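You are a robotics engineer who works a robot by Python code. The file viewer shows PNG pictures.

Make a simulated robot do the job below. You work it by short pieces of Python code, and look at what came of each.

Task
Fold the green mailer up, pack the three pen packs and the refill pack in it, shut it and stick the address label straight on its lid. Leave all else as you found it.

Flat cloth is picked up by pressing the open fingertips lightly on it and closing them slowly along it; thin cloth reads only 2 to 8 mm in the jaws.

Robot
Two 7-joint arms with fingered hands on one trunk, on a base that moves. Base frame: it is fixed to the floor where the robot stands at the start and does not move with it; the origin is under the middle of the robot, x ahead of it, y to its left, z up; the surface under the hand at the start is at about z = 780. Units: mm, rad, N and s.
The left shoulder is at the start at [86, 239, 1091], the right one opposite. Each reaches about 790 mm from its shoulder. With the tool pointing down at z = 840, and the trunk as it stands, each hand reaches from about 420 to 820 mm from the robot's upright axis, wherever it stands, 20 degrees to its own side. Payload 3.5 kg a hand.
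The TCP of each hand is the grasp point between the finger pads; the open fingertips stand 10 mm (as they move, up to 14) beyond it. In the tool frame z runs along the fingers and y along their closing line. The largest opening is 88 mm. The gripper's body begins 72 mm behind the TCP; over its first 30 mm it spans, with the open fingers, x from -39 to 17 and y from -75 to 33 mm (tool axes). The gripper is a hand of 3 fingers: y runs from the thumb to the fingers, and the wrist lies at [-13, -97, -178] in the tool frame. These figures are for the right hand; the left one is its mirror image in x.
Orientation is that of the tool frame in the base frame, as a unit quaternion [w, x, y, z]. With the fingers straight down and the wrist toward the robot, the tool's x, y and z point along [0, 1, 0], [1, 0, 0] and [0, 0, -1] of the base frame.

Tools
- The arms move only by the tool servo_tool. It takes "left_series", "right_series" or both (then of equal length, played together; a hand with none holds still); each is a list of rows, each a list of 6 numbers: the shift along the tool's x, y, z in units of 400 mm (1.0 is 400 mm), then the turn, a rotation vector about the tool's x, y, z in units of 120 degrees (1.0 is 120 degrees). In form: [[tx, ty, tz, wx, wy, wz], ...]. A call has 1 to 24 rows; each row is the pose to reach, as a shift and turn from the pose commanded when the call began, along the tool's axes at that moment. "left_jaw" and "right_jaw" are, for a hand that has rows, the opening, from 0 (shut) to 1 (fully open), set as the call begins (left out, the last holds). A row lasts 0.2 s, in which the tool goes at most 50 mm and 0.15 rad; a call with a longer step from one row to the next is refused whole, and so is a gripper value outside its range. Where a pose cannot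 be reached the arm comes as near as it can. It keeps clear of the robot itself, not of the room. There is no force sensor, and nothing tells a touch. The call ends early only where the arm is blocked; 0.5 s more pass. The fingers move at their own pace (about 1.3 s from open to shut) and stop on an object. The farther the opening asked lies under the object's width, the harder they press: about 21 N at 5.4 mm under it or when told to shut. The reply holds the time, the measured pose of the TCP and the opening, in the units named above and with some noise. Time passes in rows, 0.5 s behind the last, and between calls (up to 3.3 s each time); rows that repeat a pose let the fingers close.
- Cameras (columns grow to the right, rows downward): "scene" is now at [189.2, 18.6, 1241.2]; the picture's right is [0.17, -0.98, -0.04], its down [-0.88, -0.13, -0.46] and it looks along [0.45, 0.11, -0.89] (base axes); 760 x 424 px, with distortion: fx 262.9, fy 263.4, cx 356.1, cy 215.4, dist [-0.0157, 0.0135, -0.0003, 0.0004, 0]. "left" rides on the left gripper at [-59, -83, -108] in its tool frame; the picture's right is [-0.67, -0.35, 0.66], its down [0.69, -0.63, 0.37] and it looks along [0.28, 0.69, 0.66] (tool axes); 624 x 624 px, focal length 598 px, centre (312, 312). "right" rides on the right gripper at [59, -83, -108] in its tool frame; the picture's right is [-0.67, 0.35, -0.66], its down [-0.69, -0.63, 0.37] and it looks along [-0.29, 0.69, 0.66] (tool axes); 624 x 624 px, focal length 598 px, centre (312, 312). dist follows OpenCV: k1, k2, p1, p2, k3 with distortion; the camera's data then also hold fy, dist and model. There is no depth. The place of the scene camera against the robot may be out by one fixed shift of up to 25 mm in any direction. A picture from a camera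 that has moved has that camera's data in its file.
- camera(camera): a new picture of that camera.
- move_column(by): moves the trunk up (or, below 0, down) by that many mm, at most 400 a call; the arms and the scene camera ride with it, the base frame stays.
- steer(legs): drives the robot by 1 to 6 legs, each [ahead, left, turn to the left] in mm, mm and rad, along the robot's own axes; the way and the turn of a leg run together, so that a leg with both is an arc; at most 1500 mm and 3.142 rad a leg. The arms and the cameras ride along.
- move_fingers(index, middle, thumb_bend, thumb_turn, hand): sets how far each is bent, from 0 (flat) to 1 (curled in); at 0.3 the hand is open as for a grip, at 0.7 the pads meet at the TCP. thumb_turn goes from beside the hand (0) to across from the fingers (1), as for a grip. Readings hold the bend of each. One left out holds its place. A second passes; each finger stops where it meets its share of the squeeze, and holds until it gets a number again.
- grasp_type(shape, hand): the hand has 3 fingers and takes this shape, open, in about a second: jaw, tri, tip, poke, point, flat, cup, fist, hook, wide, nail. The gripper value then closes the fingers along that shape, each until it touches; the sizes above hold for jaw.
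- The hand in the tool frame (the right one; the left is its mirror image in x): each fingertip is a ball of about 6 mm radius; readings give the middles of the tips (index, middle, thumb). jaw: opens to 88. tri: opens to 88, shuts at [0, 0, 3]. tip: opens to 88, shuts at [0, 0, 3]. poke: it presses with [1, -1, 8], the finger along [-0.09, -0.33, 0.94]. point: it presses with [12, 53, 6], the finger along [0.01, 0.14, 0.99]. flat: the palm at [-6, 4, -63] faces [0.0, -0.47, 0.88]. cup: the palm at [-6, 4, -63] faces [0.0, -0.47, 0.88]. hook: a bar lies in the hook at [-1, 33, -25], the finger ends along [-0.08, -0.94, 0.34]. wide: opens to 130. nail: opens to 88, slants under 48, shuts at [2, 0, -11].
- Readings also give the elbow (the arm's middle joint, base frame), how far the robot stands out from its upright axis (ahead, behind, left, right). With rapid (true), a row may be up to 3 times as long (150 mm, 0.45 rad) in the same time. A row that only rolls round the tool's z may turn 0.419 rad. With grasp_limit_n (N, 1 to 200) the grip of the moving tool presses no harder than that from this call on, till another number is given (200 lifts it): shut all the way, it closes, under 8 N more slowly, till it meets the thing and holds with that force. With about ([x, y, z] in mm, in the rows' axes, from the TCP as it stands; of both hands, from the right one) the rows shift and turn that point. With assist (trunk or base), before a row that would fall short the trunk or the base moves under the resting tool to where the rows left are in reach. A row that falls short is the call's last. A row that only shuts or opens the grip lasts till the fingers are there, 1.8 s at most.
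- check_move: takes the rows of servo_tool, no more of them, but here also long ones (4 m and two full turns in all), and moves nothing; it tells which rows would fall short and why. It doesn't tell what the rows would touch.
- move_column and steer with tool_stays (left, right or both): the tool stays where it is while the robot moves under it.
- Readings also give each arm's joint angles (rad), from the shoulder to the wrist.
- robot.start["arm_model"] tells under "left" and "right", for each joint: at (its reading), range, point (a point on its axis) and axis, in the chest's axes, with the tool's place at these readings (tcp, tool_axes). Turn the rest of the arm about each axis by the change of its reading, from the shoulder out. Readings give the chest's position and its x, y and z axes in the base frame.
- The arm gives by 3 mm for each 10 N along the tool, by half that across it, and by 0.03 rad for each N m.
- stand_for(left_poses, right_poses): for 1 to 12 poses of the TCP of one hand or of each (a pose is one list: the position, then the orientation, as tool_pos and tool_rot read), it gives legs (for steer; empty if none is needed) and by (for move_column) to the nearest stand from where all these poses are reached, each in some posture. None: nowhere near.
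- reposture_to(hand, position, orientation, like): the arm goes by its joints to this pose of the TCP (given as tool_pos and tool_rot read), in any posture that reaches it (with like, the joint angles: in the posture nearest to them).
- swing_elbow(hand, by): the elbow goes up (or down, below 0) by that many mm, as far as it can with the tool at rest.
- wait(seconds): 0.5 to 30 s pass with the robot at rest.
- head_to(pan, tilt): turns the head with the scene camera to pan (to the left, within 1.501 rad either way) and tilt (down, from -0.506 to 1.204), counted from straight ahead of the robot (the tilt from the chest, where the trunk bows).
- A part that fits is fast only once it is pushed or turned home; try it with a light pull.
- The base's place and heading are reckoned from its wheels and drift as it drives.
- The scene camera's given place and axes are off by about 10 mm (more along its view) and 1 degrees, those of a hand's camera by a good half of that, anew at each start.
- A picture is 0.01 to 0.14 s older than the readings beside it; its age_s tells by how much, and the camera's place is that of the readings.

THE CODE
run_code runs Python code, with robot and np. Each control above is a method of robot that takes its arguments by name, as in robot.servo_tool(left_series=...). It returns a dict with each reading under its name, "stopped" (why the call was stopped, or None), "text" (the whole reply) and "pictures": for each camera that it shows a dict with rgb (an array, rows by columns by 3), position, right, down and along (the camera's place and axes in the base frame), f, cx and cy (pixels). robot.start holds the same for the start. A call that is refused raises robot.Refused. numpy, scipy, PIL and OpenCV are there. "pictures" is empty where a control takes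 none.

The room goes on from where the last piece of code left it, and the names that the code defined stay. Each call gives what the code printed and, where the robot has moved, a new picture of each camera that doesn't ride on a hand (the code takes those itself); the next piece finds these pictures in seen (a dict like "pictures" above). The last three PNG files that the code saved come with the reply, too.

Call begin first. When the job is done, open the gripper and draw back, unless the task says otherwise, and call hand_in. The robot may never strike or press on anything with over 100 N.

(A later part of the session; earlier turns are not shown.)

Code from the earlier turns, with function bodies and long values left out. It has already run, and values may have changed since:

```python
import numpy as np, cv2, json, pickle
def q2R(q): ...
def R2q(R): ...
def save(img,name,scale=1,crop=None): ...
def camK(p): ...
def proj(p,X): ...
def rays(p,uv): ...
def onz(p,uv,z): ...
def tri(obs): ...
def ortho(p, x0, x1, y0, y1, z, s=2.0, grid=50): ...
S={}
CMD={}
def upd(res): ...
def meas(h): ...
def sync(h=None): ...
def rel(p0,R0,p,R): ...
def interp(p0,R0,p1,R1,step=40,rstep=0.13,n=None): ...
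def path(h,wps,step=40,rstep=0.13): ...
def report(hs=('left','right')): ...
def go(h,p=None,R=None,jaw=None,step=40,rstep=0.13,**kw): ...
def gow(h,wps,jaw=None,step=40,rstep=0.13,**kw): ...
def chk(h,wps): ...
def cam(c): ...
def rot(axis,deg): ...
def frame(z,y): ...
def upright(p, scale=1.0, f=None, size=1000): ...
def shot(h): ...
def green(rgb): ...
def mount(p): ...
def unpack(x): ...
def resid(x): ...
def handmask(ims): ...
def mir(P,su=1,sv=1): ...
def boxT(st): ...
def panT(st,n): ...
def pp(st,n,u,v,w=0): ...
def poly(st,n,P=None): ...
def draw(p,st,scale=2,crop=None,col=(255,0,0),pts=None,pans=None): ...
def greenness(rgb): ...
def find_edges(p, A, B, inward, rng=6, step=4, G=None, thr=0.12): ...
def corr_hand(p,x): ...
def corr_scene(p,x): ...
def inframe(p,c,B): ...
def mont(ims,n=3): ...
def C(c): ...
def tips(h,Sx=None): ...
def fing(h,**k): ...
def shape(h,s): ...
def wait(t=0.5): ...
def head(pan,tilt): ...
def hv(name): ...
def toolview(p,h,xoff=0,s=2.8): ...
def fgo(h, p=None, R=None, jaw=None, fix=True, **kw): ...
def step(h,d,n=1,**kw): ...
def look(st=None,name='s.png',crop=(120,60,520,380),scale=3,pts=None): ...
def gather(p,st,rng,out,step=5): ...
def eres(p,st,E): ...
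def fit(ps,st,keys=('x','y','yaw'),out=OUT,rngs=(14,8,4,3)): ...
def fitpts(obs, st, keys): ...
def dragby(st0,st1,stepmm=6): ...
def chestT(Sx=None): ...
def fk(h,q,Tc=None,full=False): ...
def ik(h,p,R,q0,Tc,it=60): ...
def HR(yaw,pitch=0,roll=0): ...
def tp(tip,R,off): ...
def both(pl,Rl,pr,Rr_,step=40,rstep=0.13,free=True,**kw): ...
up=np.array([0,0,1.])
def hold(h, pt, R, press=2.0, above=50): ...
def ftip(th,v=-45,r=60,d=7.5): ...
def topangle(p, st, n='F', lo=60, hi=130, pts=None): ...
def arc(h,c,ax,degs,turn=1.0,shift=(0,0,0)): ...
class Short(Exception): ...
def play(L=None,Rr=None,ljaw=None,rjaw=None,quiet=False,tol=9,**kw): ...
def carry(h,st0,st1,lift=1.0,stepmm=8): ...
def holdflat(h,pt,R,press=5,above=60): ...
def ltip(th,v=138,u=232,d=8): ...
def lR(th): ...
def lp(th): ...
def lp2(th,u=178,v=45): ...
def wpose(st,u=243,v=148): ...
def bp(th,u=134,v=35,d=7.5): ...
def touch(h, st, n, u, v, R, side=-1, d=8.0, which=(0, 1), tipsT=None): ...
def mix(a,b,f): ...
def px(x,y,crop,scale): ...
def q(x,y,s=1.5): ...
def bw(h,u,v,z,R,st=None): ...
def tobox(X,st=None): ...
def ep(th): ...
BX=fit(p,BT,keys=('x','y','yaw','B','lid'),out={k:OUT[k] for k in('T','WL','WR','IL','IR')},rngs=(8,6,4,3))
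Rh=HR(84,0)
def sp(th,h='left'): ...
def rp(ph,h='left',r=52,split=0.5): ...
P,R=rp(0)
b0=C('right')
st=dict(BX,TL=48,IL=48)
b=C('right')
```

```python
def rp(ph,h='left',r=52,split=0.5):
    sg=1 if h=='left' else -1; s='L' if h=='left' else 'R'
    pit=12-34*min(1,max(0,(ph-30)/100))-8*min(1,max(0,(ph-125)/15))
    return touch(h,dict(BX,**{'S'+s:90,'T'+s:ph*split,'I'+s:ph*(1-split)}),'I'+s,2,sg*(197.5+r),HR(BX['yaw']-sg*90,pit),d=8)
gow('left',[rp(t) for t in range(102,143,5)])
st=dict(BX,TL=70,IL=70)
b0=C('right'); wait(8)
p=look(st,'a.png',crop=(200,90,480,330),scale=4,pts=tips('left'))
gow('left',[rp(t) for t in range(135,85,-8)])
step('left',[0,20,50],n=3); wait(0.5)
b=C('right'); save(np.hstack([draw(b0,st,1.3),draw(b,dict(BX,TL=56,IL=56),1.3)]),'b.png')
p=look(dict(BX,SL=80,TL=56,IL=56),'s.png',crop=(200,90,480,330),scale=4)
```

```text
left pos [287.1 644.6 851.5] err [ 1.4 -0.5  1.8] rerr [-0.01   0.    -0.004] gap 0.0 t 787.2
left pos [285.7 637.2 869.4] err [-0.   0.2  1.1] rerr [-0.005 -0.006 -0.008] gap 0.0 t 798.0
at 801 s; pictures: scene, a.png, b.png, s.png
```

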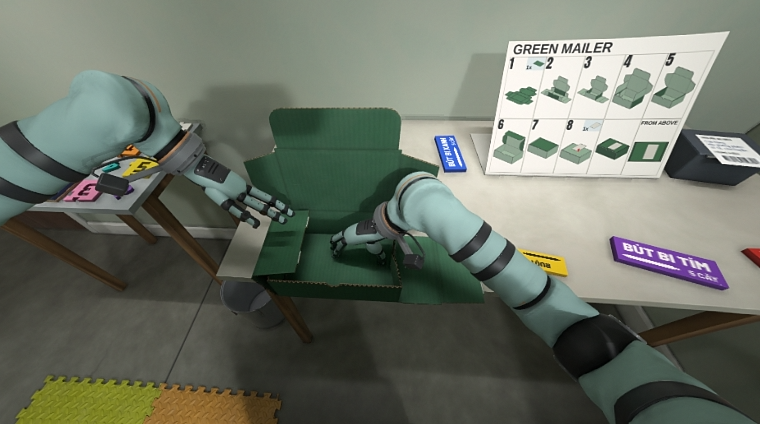

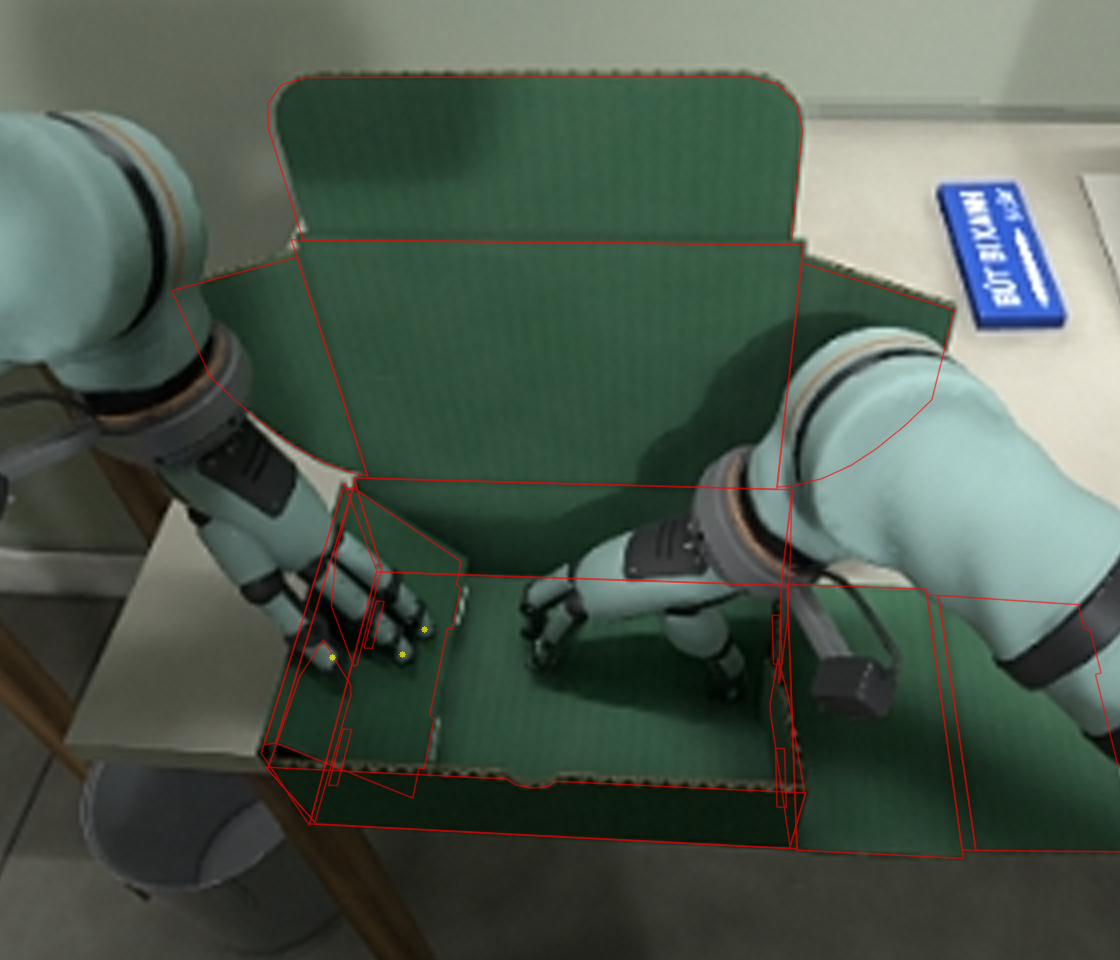

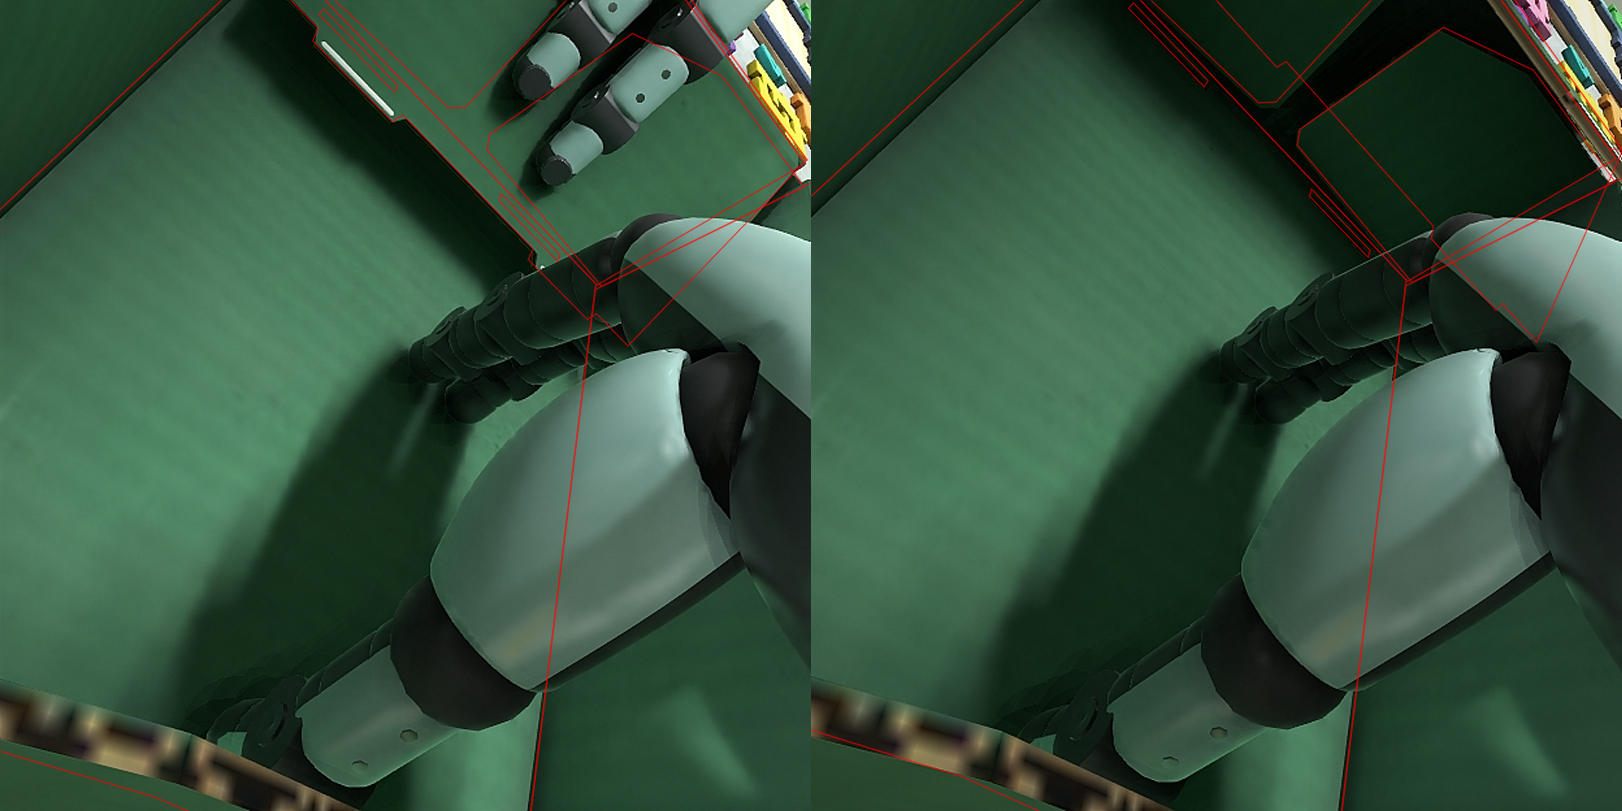

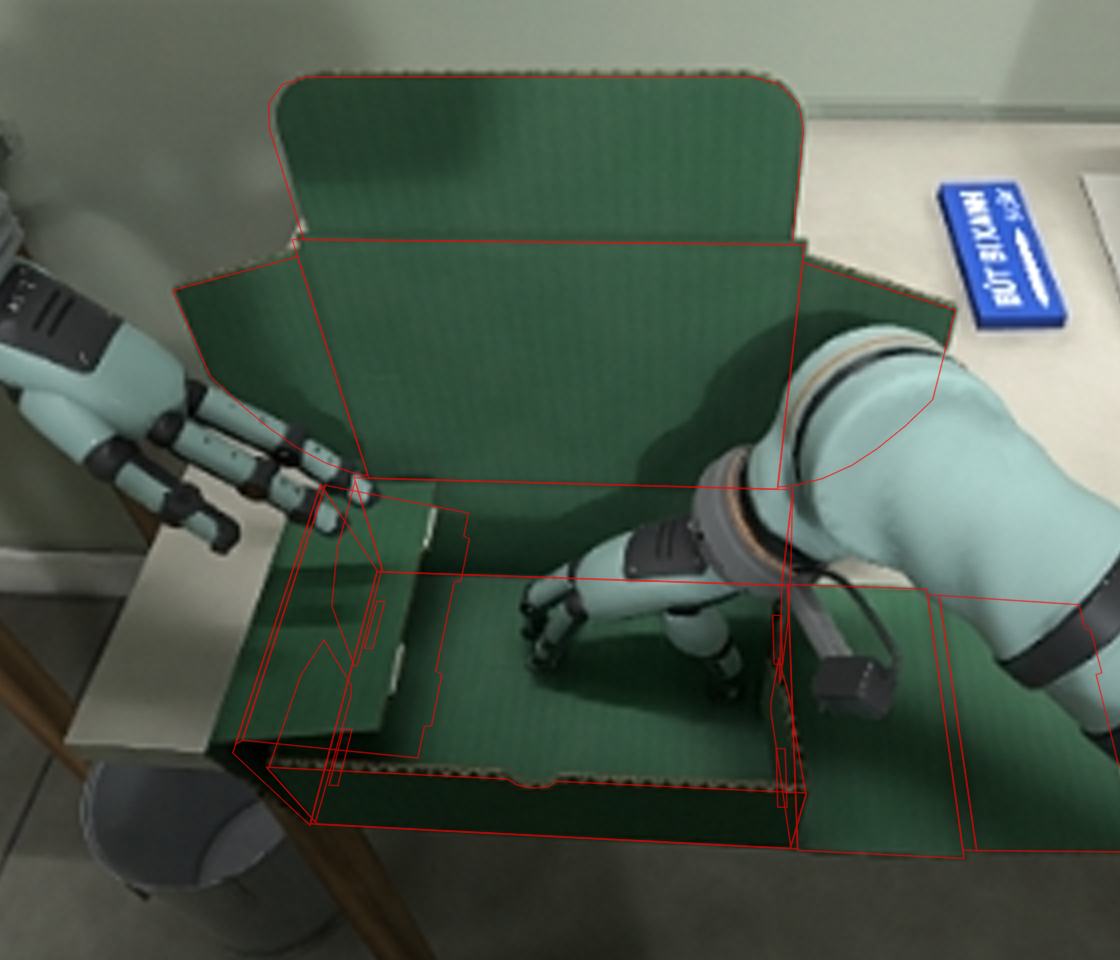

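```python
cr=(200,90,480,330)
BS=fitpts([(p,'SL',-75,191.3,px(208,750,cr,4)),(p,'IL',-68,271.3,px(380,729,cr,4)),(p,'IL',68,271.3,px(435,481,cr,4))],dict(BX,SL=70,TL=50,IL=50),('SL','IL'))
step('left',[0,25,40],n=2)
shape('left','jaw'); fing('left',index=0.3,middle=0.3,thumb_bend=0.56,thumb_turn=1); wait(0.5); print(S['left_fingertips'],S['left_bend'])
def ipose(h,sl,ph,r=52,d=8,split=0.5):
    sg=1 if h=='left' else -1; s='L' if h=='left' else 'R'
    return touch(h,dict(BX,**{'S'+s:sl,'T'+s:ph*split,'I'+s:ph*(1-split)}),'I'+s,0,sg*(197.5+r),HR(BX['yaw']-sg*90,0),d=d)
sl0,ph0=BS['SL'],BS['TL']+BS['IL']
P,R=ipose('left',sl0,ph0)
fgo('left',P+up*35,R); 
gow('left',[(P,R)]+[ipose('left',sl0+(90-sl0)*f,ph0+(122-ph0)*f) for f in np.linspace(0,1,9)[1:]],step=12)
print(tobox(tips('left')))
st=dict(BX,TL=61,IL=61)
p=look(st,'a.png',crop=cr,scale=4,pts=tips('left')); b=C('right'); save(draw(b,st,1.3),'b.png')
```

```text
fit {'SL': 71.1, 'IL': 50.4} res [ 0.2  1.1 -0.5  0.1  0.5 -0.1]
[[-5.4, 49.9, 2.3], [9.4, 50.0, 3.4], [0.0, -21.6, 2.7]] [0.3, 0.3, 0.53, 1.0]
left pos [283.1 627.6 914.2] err [1.2 0.7 1.6] rerr [ 0.002 -0.002 -0.002] gap 57.4 t 808.4
left pos [286.  601.4 846.3] err [ 3.  -0.3  3.5] rerr [-0.006 -0.002  0.   ] gap 56.3 t 811.3
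[[ -4.275  61.827  62.988]
 [  9.829  60.324  61.424]
 [  0.994 132.824  61.77 ]]
at 812 s; pictures: scene, a.png, b.png
```

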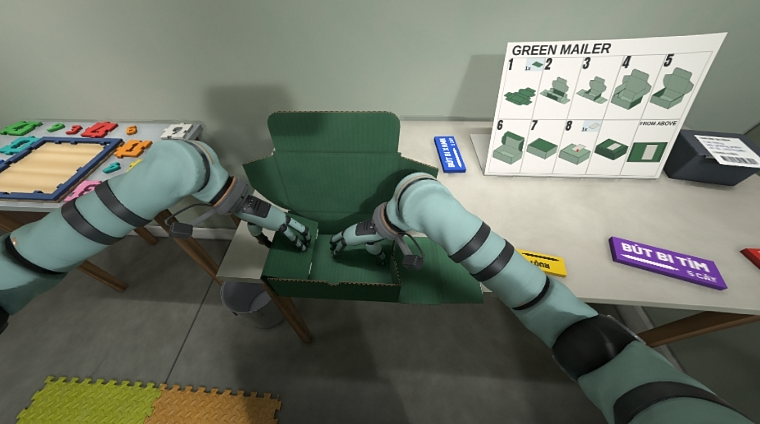

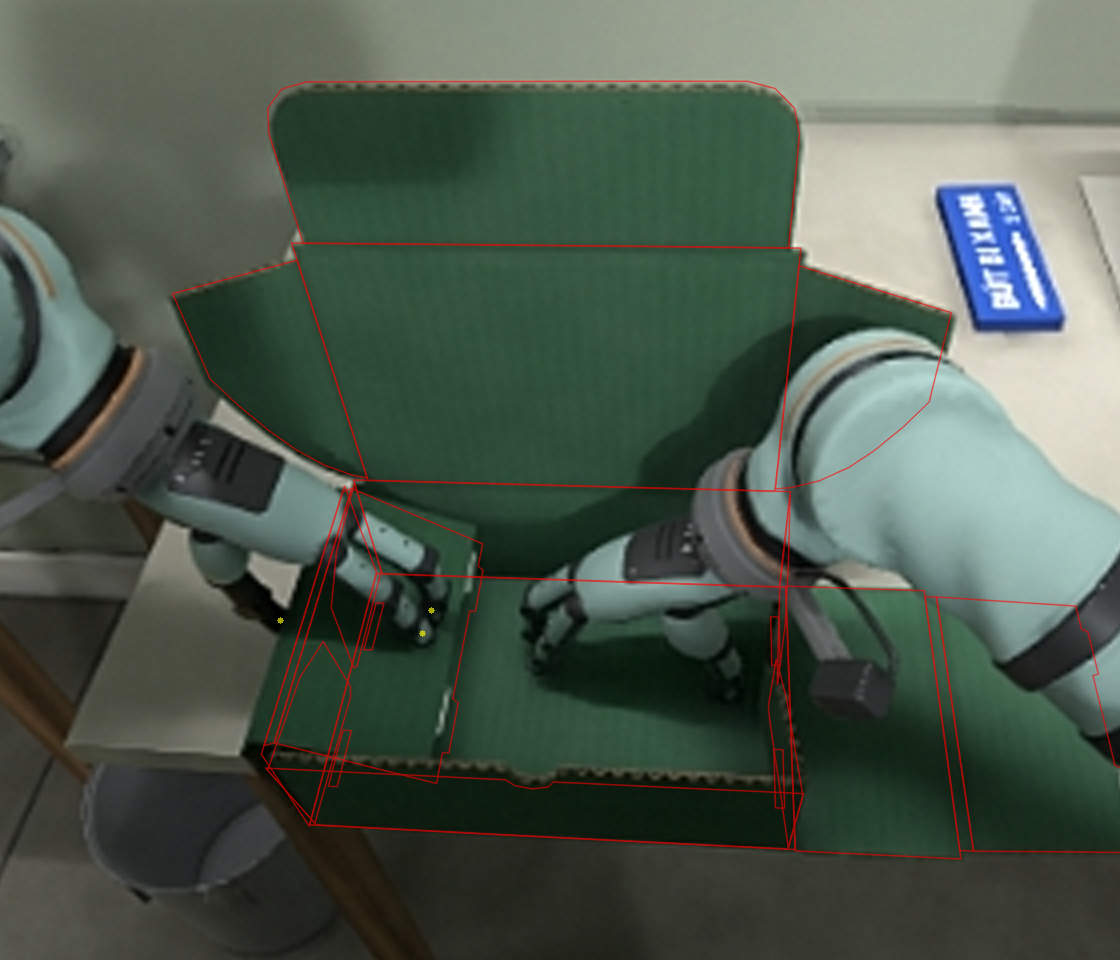

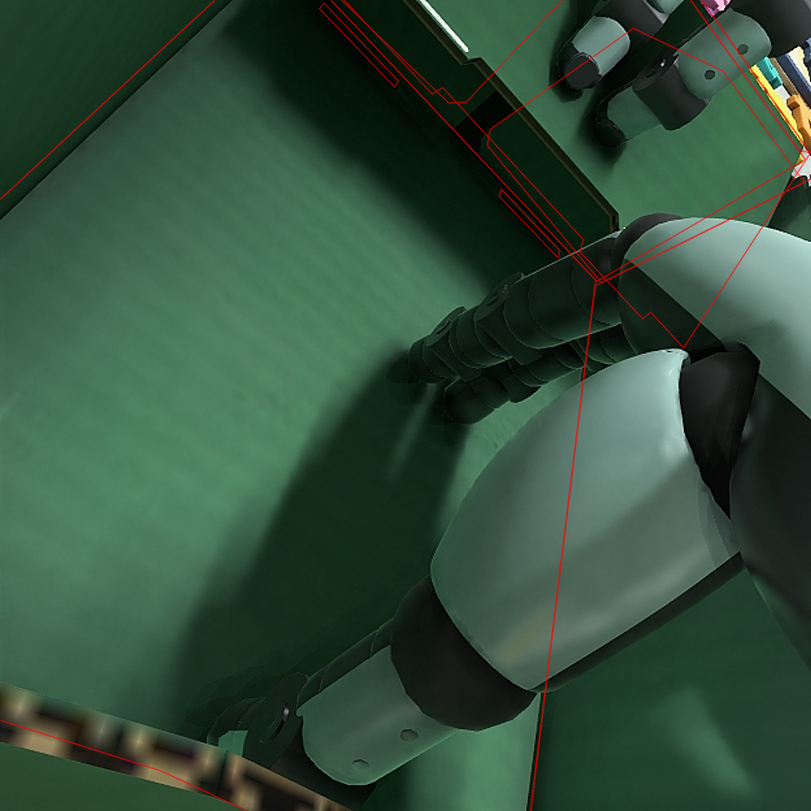

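```python
print(BX); report()
print(tobox(tips('left')),S['left_bend']); print(tobox(tips('right')))
p=C('scene'); pr=C('right'); pl=C('left')
st=dict(BX,SL=84,TL=60,IL=58)
save(draw(p,st,3,crop=(120,60,520,380)),'s.png')
save(pr['rgb'],'r.png',1.5); save(pl['rgb'],'l.png',1.5)
print(S.keys())
```

```text
{'x': 289.61934348310405, 'y': 490.2141703219029, 'z': 781.7, 'yaw': 2.3788098207449875, 'F': 85, 'pitch': 0, 'B': 85.68734814222377, 'lid': 2.758643985491142, 'WL': -5, 'BL': 92, 'FL': 93, 'BR': 93, 'FR': 97, 'SL': 90}
left pos [286.  601.4 846.3] err [ 3.  -0.3  3.5] rerr [-0.006 -0.002  0.   ] gap 56.3 t 811.3
right pos [301.9 454.4 791.9] err [ 0.8 -1.3  5.2] rerr [ 0.022 -0.001  0.001] gap 76.4 t 811.3
[[ -4.275  61.827  62.988]
 [  9.829  60.324  61.424]
 [  0.994 132.824  61.77 ]] [0.32, 0.29, 0.54, 1.0]
[[ 13.444  14.276   9.813]
 [ 26.791  12.27    7.495]
 [  3.072 -81.307   7.698]]
dict_keys(['stopped', 'time', 'left_tool_pos', 'left_tool_rot', 'left_finger_gap', 'left_shape', 'left_bend', 'left_fingertips', 'left_joint angles', 'left_elbow', 'right_tool_pos', 'right_tool_rot', 'right_finger_gap', 'right_shape', 'right_bend', 'right_fingertips', 'right_joint angles', 'right_elbow', 'trunk travel left (down, up)', 'robot x, y, heading', 'stands out', 'chest position', 'chest axes', 'head pan, tilt', "right joints allow a turn about the tool's z of", "left joints allow a turn about the tool's z of", 'right hand out of reach, approached as far as the arm can', 'left hand out of reach, approached as far as the arm can', 'cut short'])
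at 814 s; pictures: s.png, r.png, l.png
```

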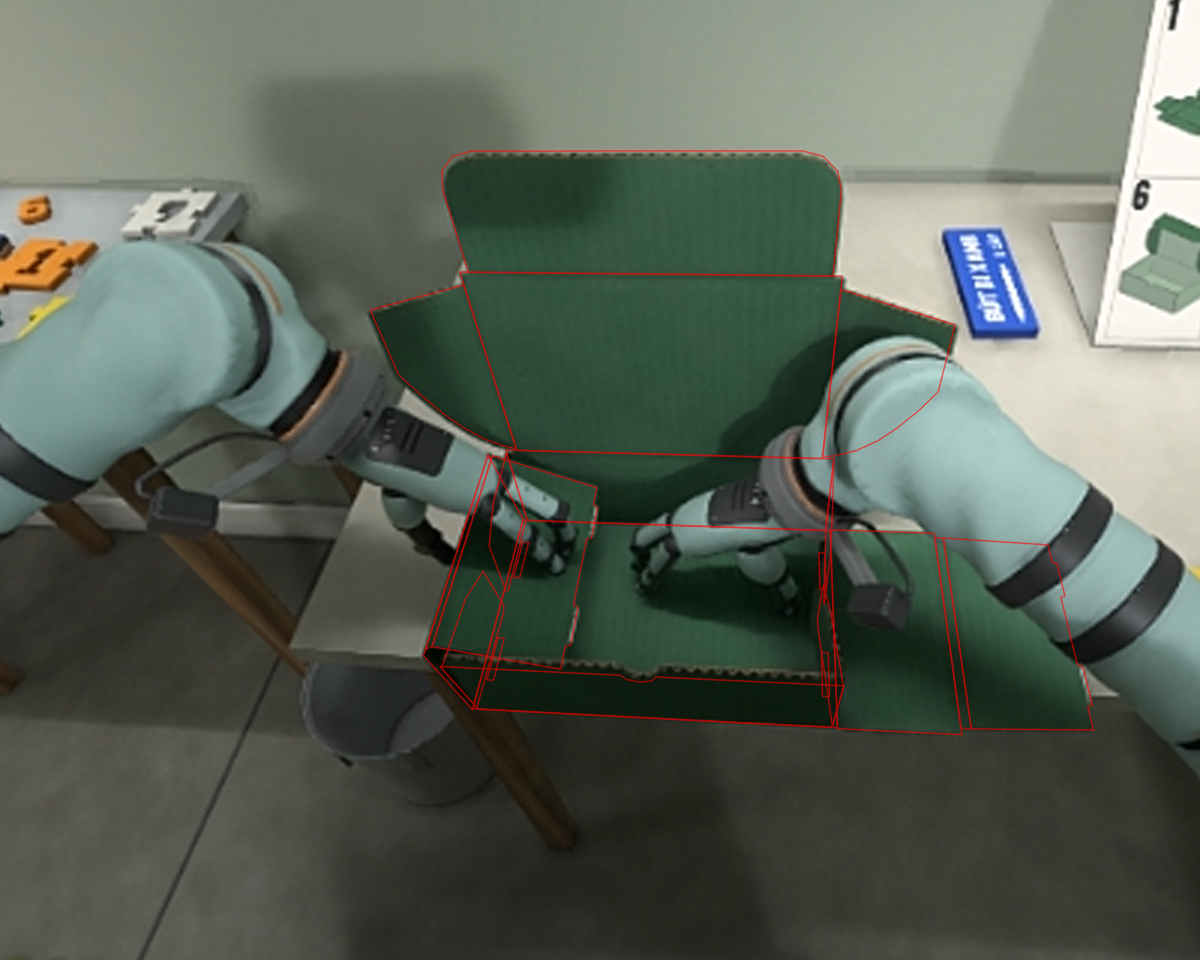

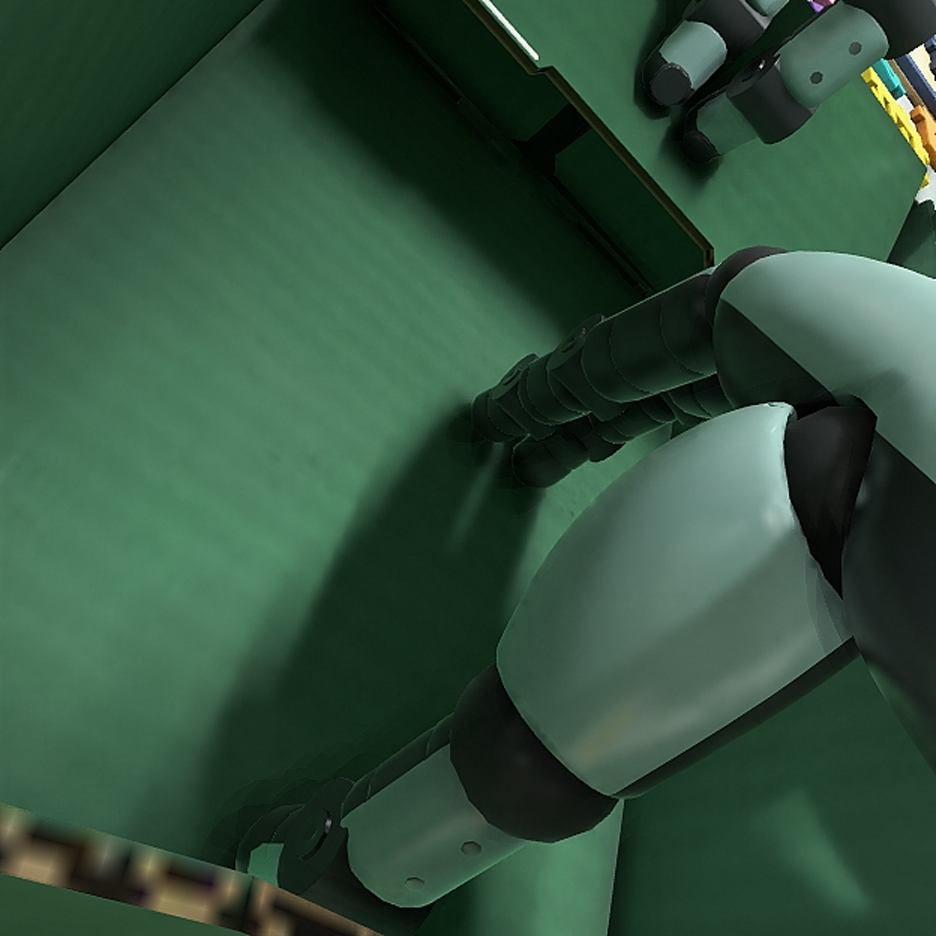

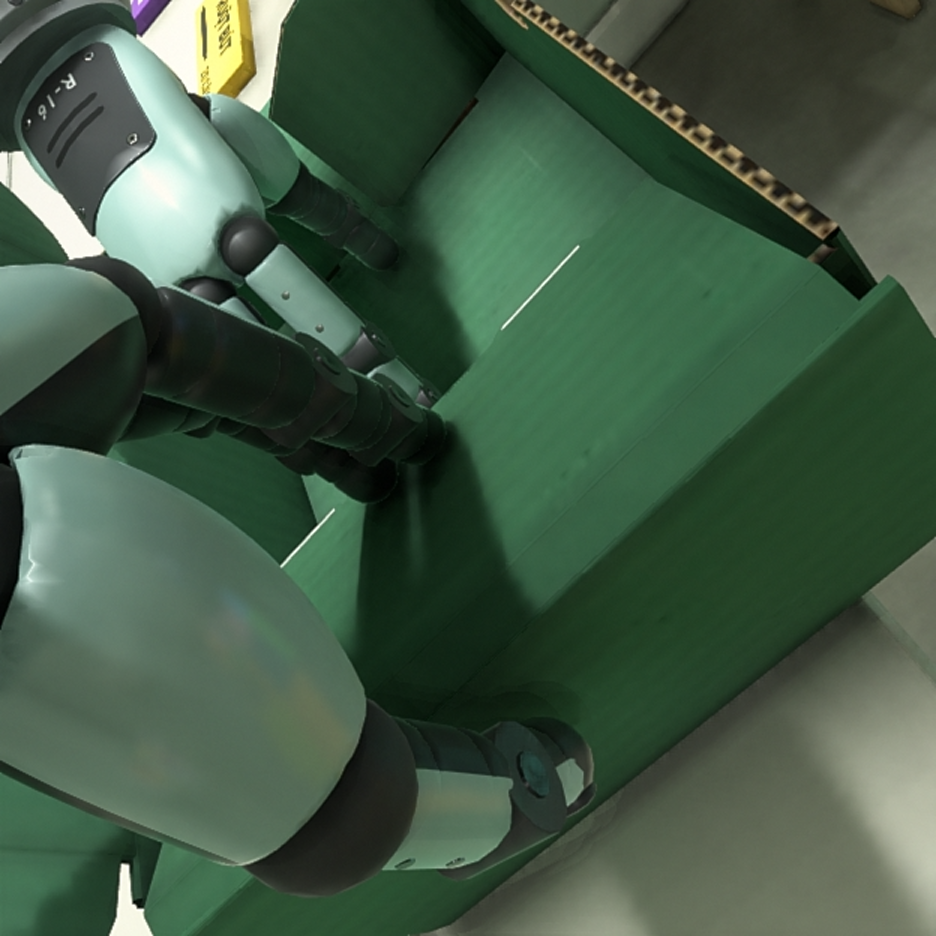

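```python
def bdir(u,v,z): return boxT(BX)[:3,:3]@np.array([u,v,z],float)
def st_(h): print(h,'tcp',tobox(meas(h)[0]).round(1),'err',(meas(h)[0]-CMD[h][0]).round(1),'tips',tobox(tips(h)).round(1).tolist(),S[h+'_bend'])
st_('left')
step('left',bdir(0,-1,-8),n=2); st_('left')
fing('left',thumb_bend=0.62); st_('left')
fing('left',index=0.37,middle=0.37); st_('left')
step('left',bdir(0,0,-8),n=2); st_('left')
fing('left',index=0.46,middle=0.46); st_('left')
step('left',bdir(0,0,-8),n=2); st_('left')
p=C('scene'); pr=C('right'); pl=C('left')
st=dict(BX,SL=90,TL=75,IL=75)
save(draw(p,st,3,crop=(120,60,520,380)),'s.png')
save(mont([pr['rgb'],pl['rgb']],2),'r.png',1.2)
```

```text
left tcp [[  1.  111.2  64.6]] err [ 3.  -0.3  3.5] tips [[-4.3, 61.8, 63.0], [9.8, 60.3, 61.4], [1.0, 132.8, 61.8]] [0.32, 0.29, 0.54, 1.0]
left tcp [[  0.2 112.5  56.3]] err [2.2 1.9 3.2] tips [[-5.0, 64.1, 53.5], [9.5, 62.7, 51.8], [0.3, 134.1, 53.6]] [0.32, 0.31, 0.52, 1.0]
left tcp [[  1.6 112.8  55.4]] err [3.5 2.3 2.3] tips [[-3.5, 63.7, 52.8], [10.2, 61.1, 52.4], [1.2, 128.2, 53.9]] [0.31, 0.3, 0.49, 1.0]
left tcp [[  1.1 113.4  53.6]] err [3.  2.9 0.5] tips [[-4.0, 72.5, 49.9], [10.1, 74.7, 50.8], [0.0, 126.6, 52.8]] [0.38, 0.4, 0.6, 1.0]
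left tcp [[  1.5 112.   47.2]] err [3.5 1.5 2.1] tips [[-3.4, 71.1, 43.4], [10.0, 70.4, 43.4], [1.7, 128.2, 44.4]] [0.38, 0.37, 0.63, 1.0]
left tcp [[  1.8 112.2  47.1]] err [3.8 1.7 2. ] tips [[-3.1, 75.5, 43.3], [10.0, 79.5, 44.6], [2.0, 128.4, 44.3]] [0.41, 0.46, 0.62, 1.0]
left tcp [[  1. 112.  38.]] err [3.  1.5 0.9] tips [[-3.7, 76.7, 33.8], [9.6, 84.1, 35.8], [1.3, 128.2, 35.2]] [0.42, 0.5, 0.62, 1.0]
at 824 s; pictures: scene, s.png, r.png
```

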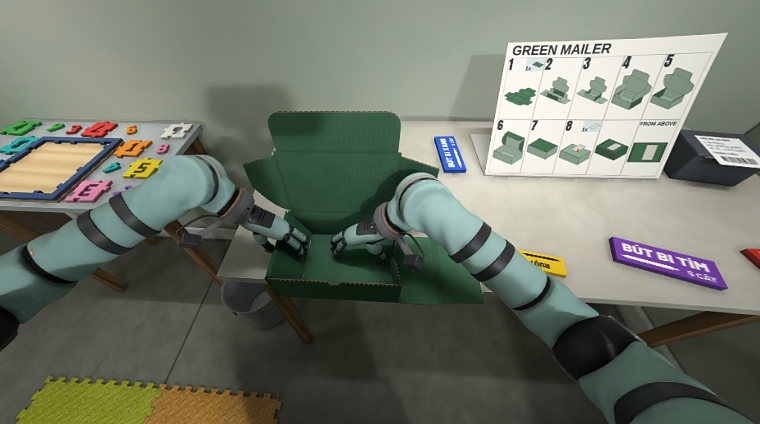

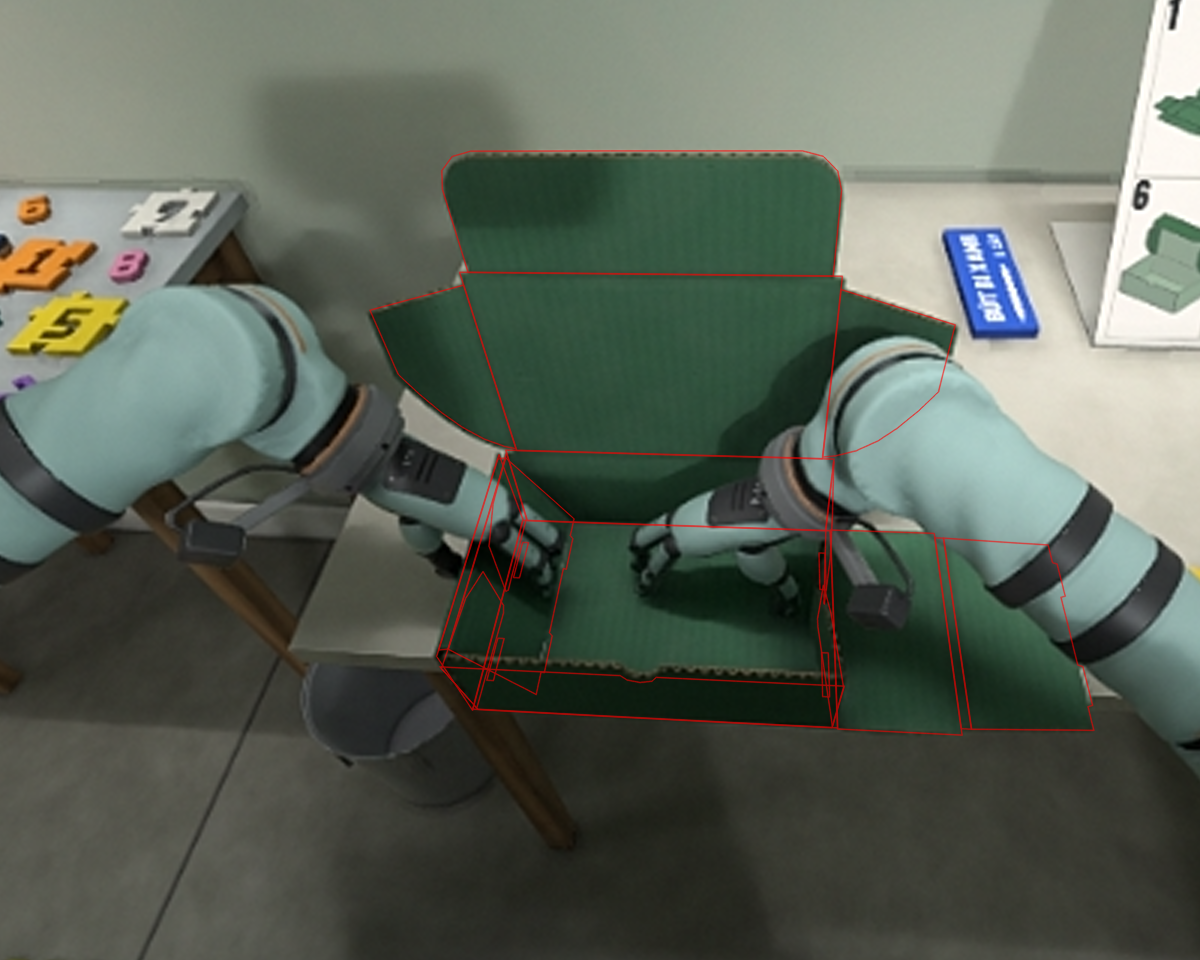

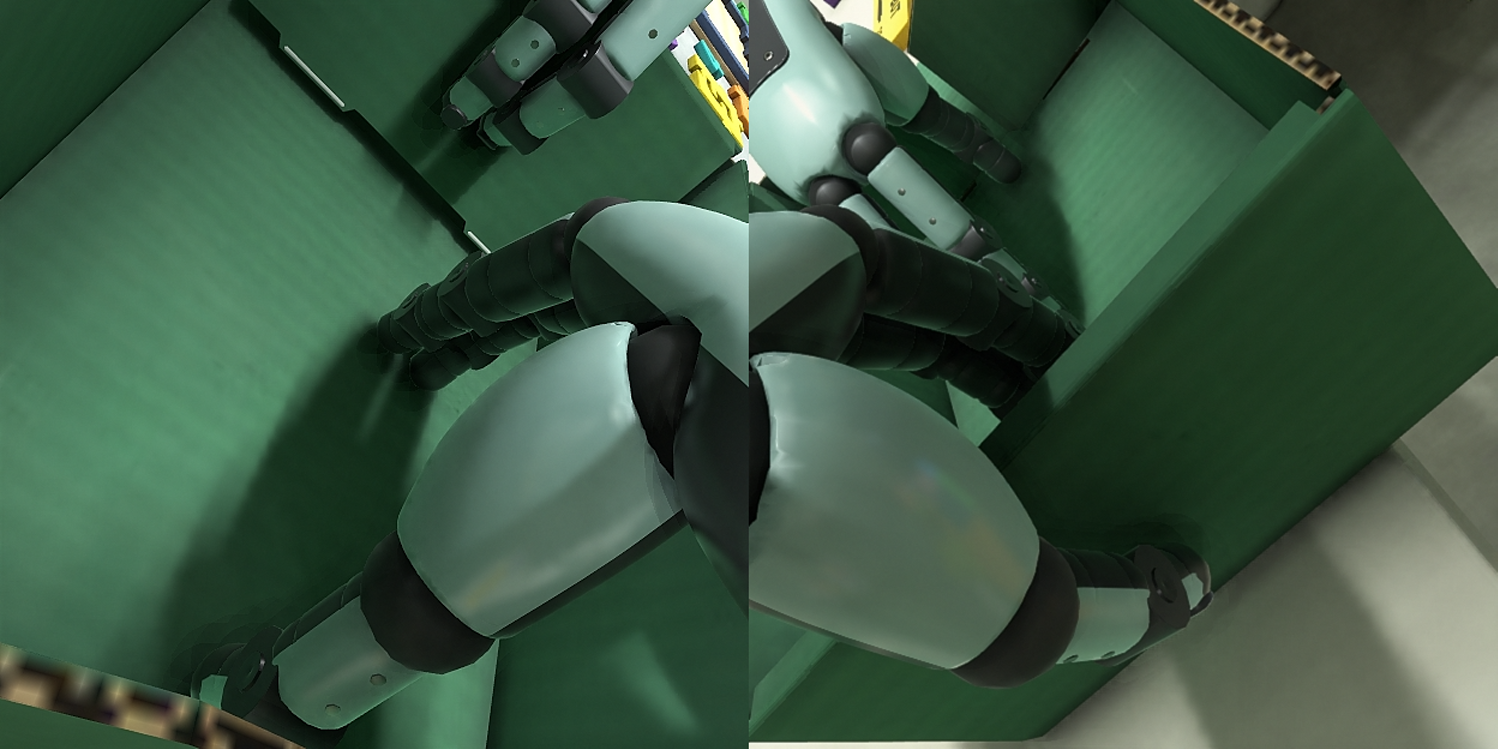

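```python
step('left',bdir(0,-2,-5),n=2); st_('left')
fing('left',index=0.56,middle=0.56); st_('left')
step('left',bdir(0,0,-6),n=2); st_('left')
fing('left',index=0.64,middle=0.64); st_('left')
pr0=C('right')
fing('left',index=0.72,middle=0.72); st_('left')
p=C('scene'); pr=C('right'); pl=C('left')
st=dict(BX,SL=90,TL=88,IL=88)
save(draw(p,st,3,crop=(120,60,520,380)),'s.png')
save(mont([pr0['rgb'],pr['rgb']],2),'r.png',1.2);save(pl['rgb'],'l.png',1.2)
```

```text
left tcp [[ -0.1 110.4  33.7]] err [1.8 1.8 1.6] tips [[-5.3, 77.8, 30.2], [8.3, 77.0, 29.7], [0.1, 126.6, 30.9]] [0.45, 0.46, 0.62, 1.0]
left tcp [[  0.4 110.2  33.6]] err [2.3 1.6 1.5] tips [[-4.8, 88.4, 30.5], [10.0, 88.6, 30.6], [0.6, 126.4, 30.8]] [0.57, 0.57, 0.62, 1.0]
left tcp [[  1.9 108.9  29.4]] err [3.9 0.4 3.3] tips [[-3.2, 87.1, 26.3], [12.4, 87.1, 26.2], [2.1, 125.1, 26.6]] [0.57, 0.56, 0.62, 1.0]
left tcp [[  3.  108.5  31.2]] err [5.  0.  5.1] tips [[-2.4, 89.3, 27.1], [11.6, 88.5, 26.3], [3.4, 123.7, 29.0]] [0.57, 0.57, 0.61, 1.0]
left tcp [[  1.8 107.2  30.9]] err [ 3.9 -1.3  4.8] tips [[-4.6, 89.5, 26.4], [10.7, 89.7, 25.4], [1.9, 122.8, 28.8]] [0.57, 0.57, 0.6, 1.0]
at 832 s; pictures: scene, s.png, r.png, l.png
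```

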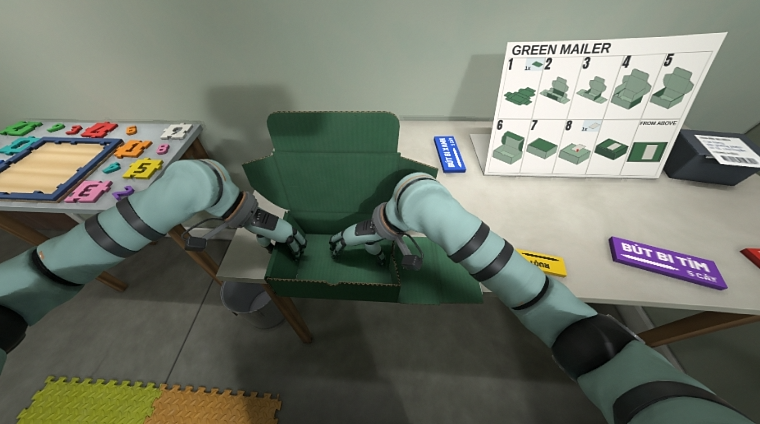

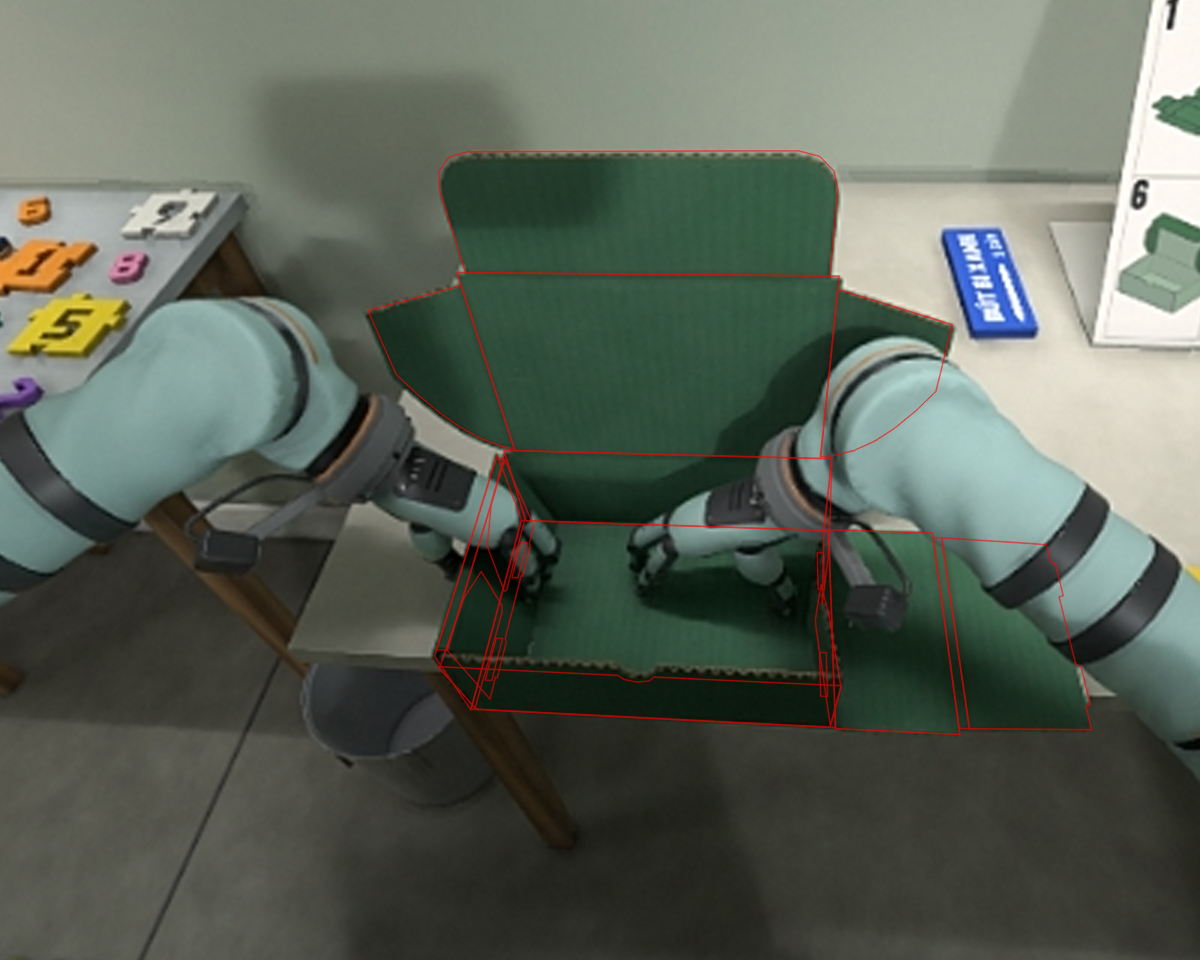

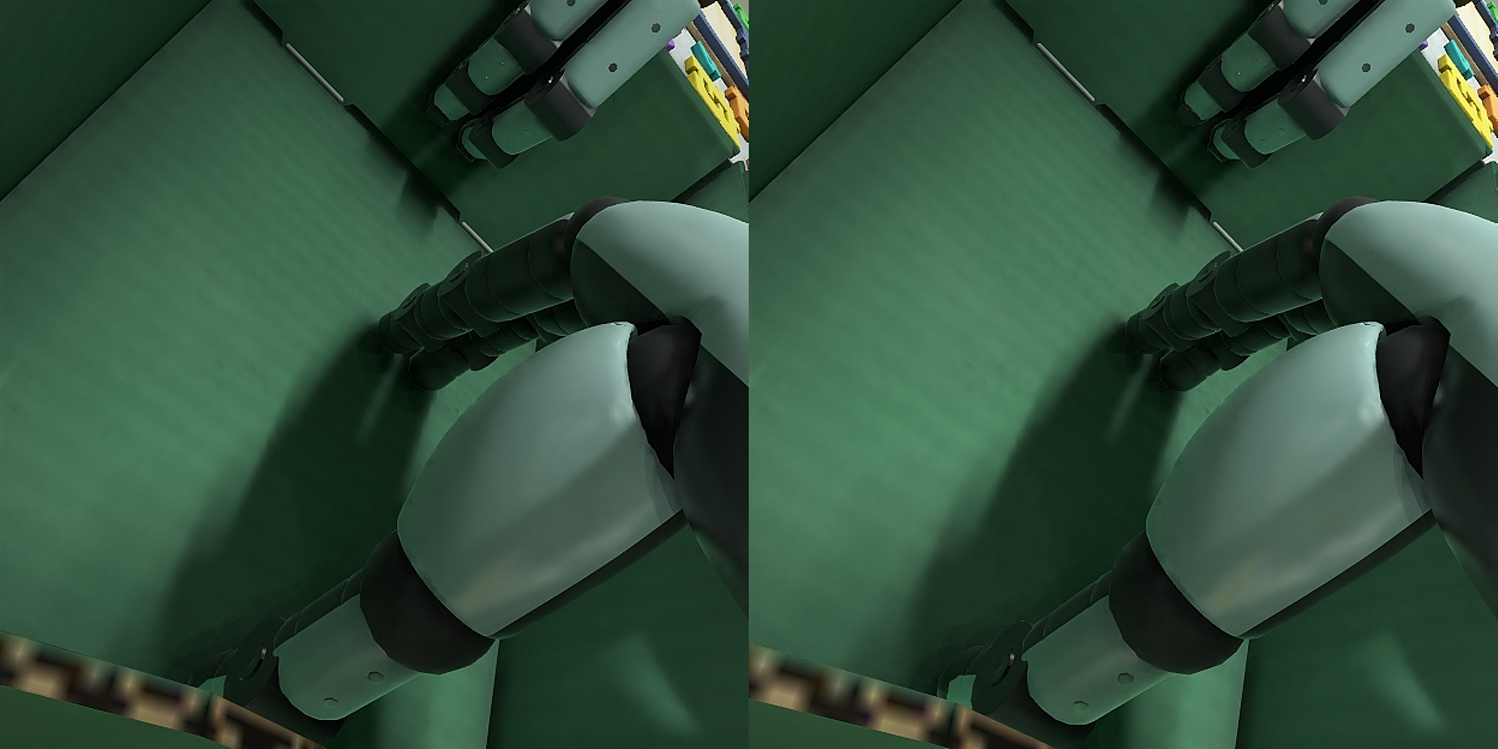

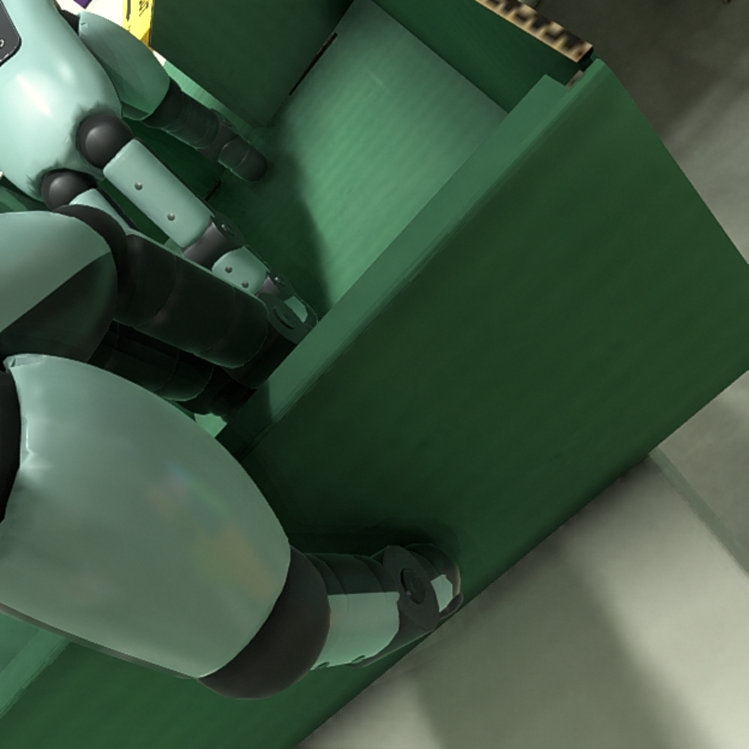

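```python
st=dict(BX,SL=90,TL=82,IL=82)
save(pr['rgb'],'r.png',4,crop=(180,0,440,230))
save(draw(pr,st,2),'r2.png')
for a in (0,): 
    print(tobox(pp(st,'IL',-40,274.3)),tobox(pp(st,'IL',-40,274.3,-3)))
print(tobox(onz(pr,[(238,38),(285,84),(385,186),(409,210)],781.7)))
```

```text
[[-40.     88.391   2.638]] [[-40.     85.508   3.465]]
[[-50.301  84.467   0.   ]
 [-27.684  85.189   0.   ]
 [ 28.152  84.665   0.   ]
 [ 43.123  84.795   0.   ]]
at 832 s; pictures: r.png, r2.png
```

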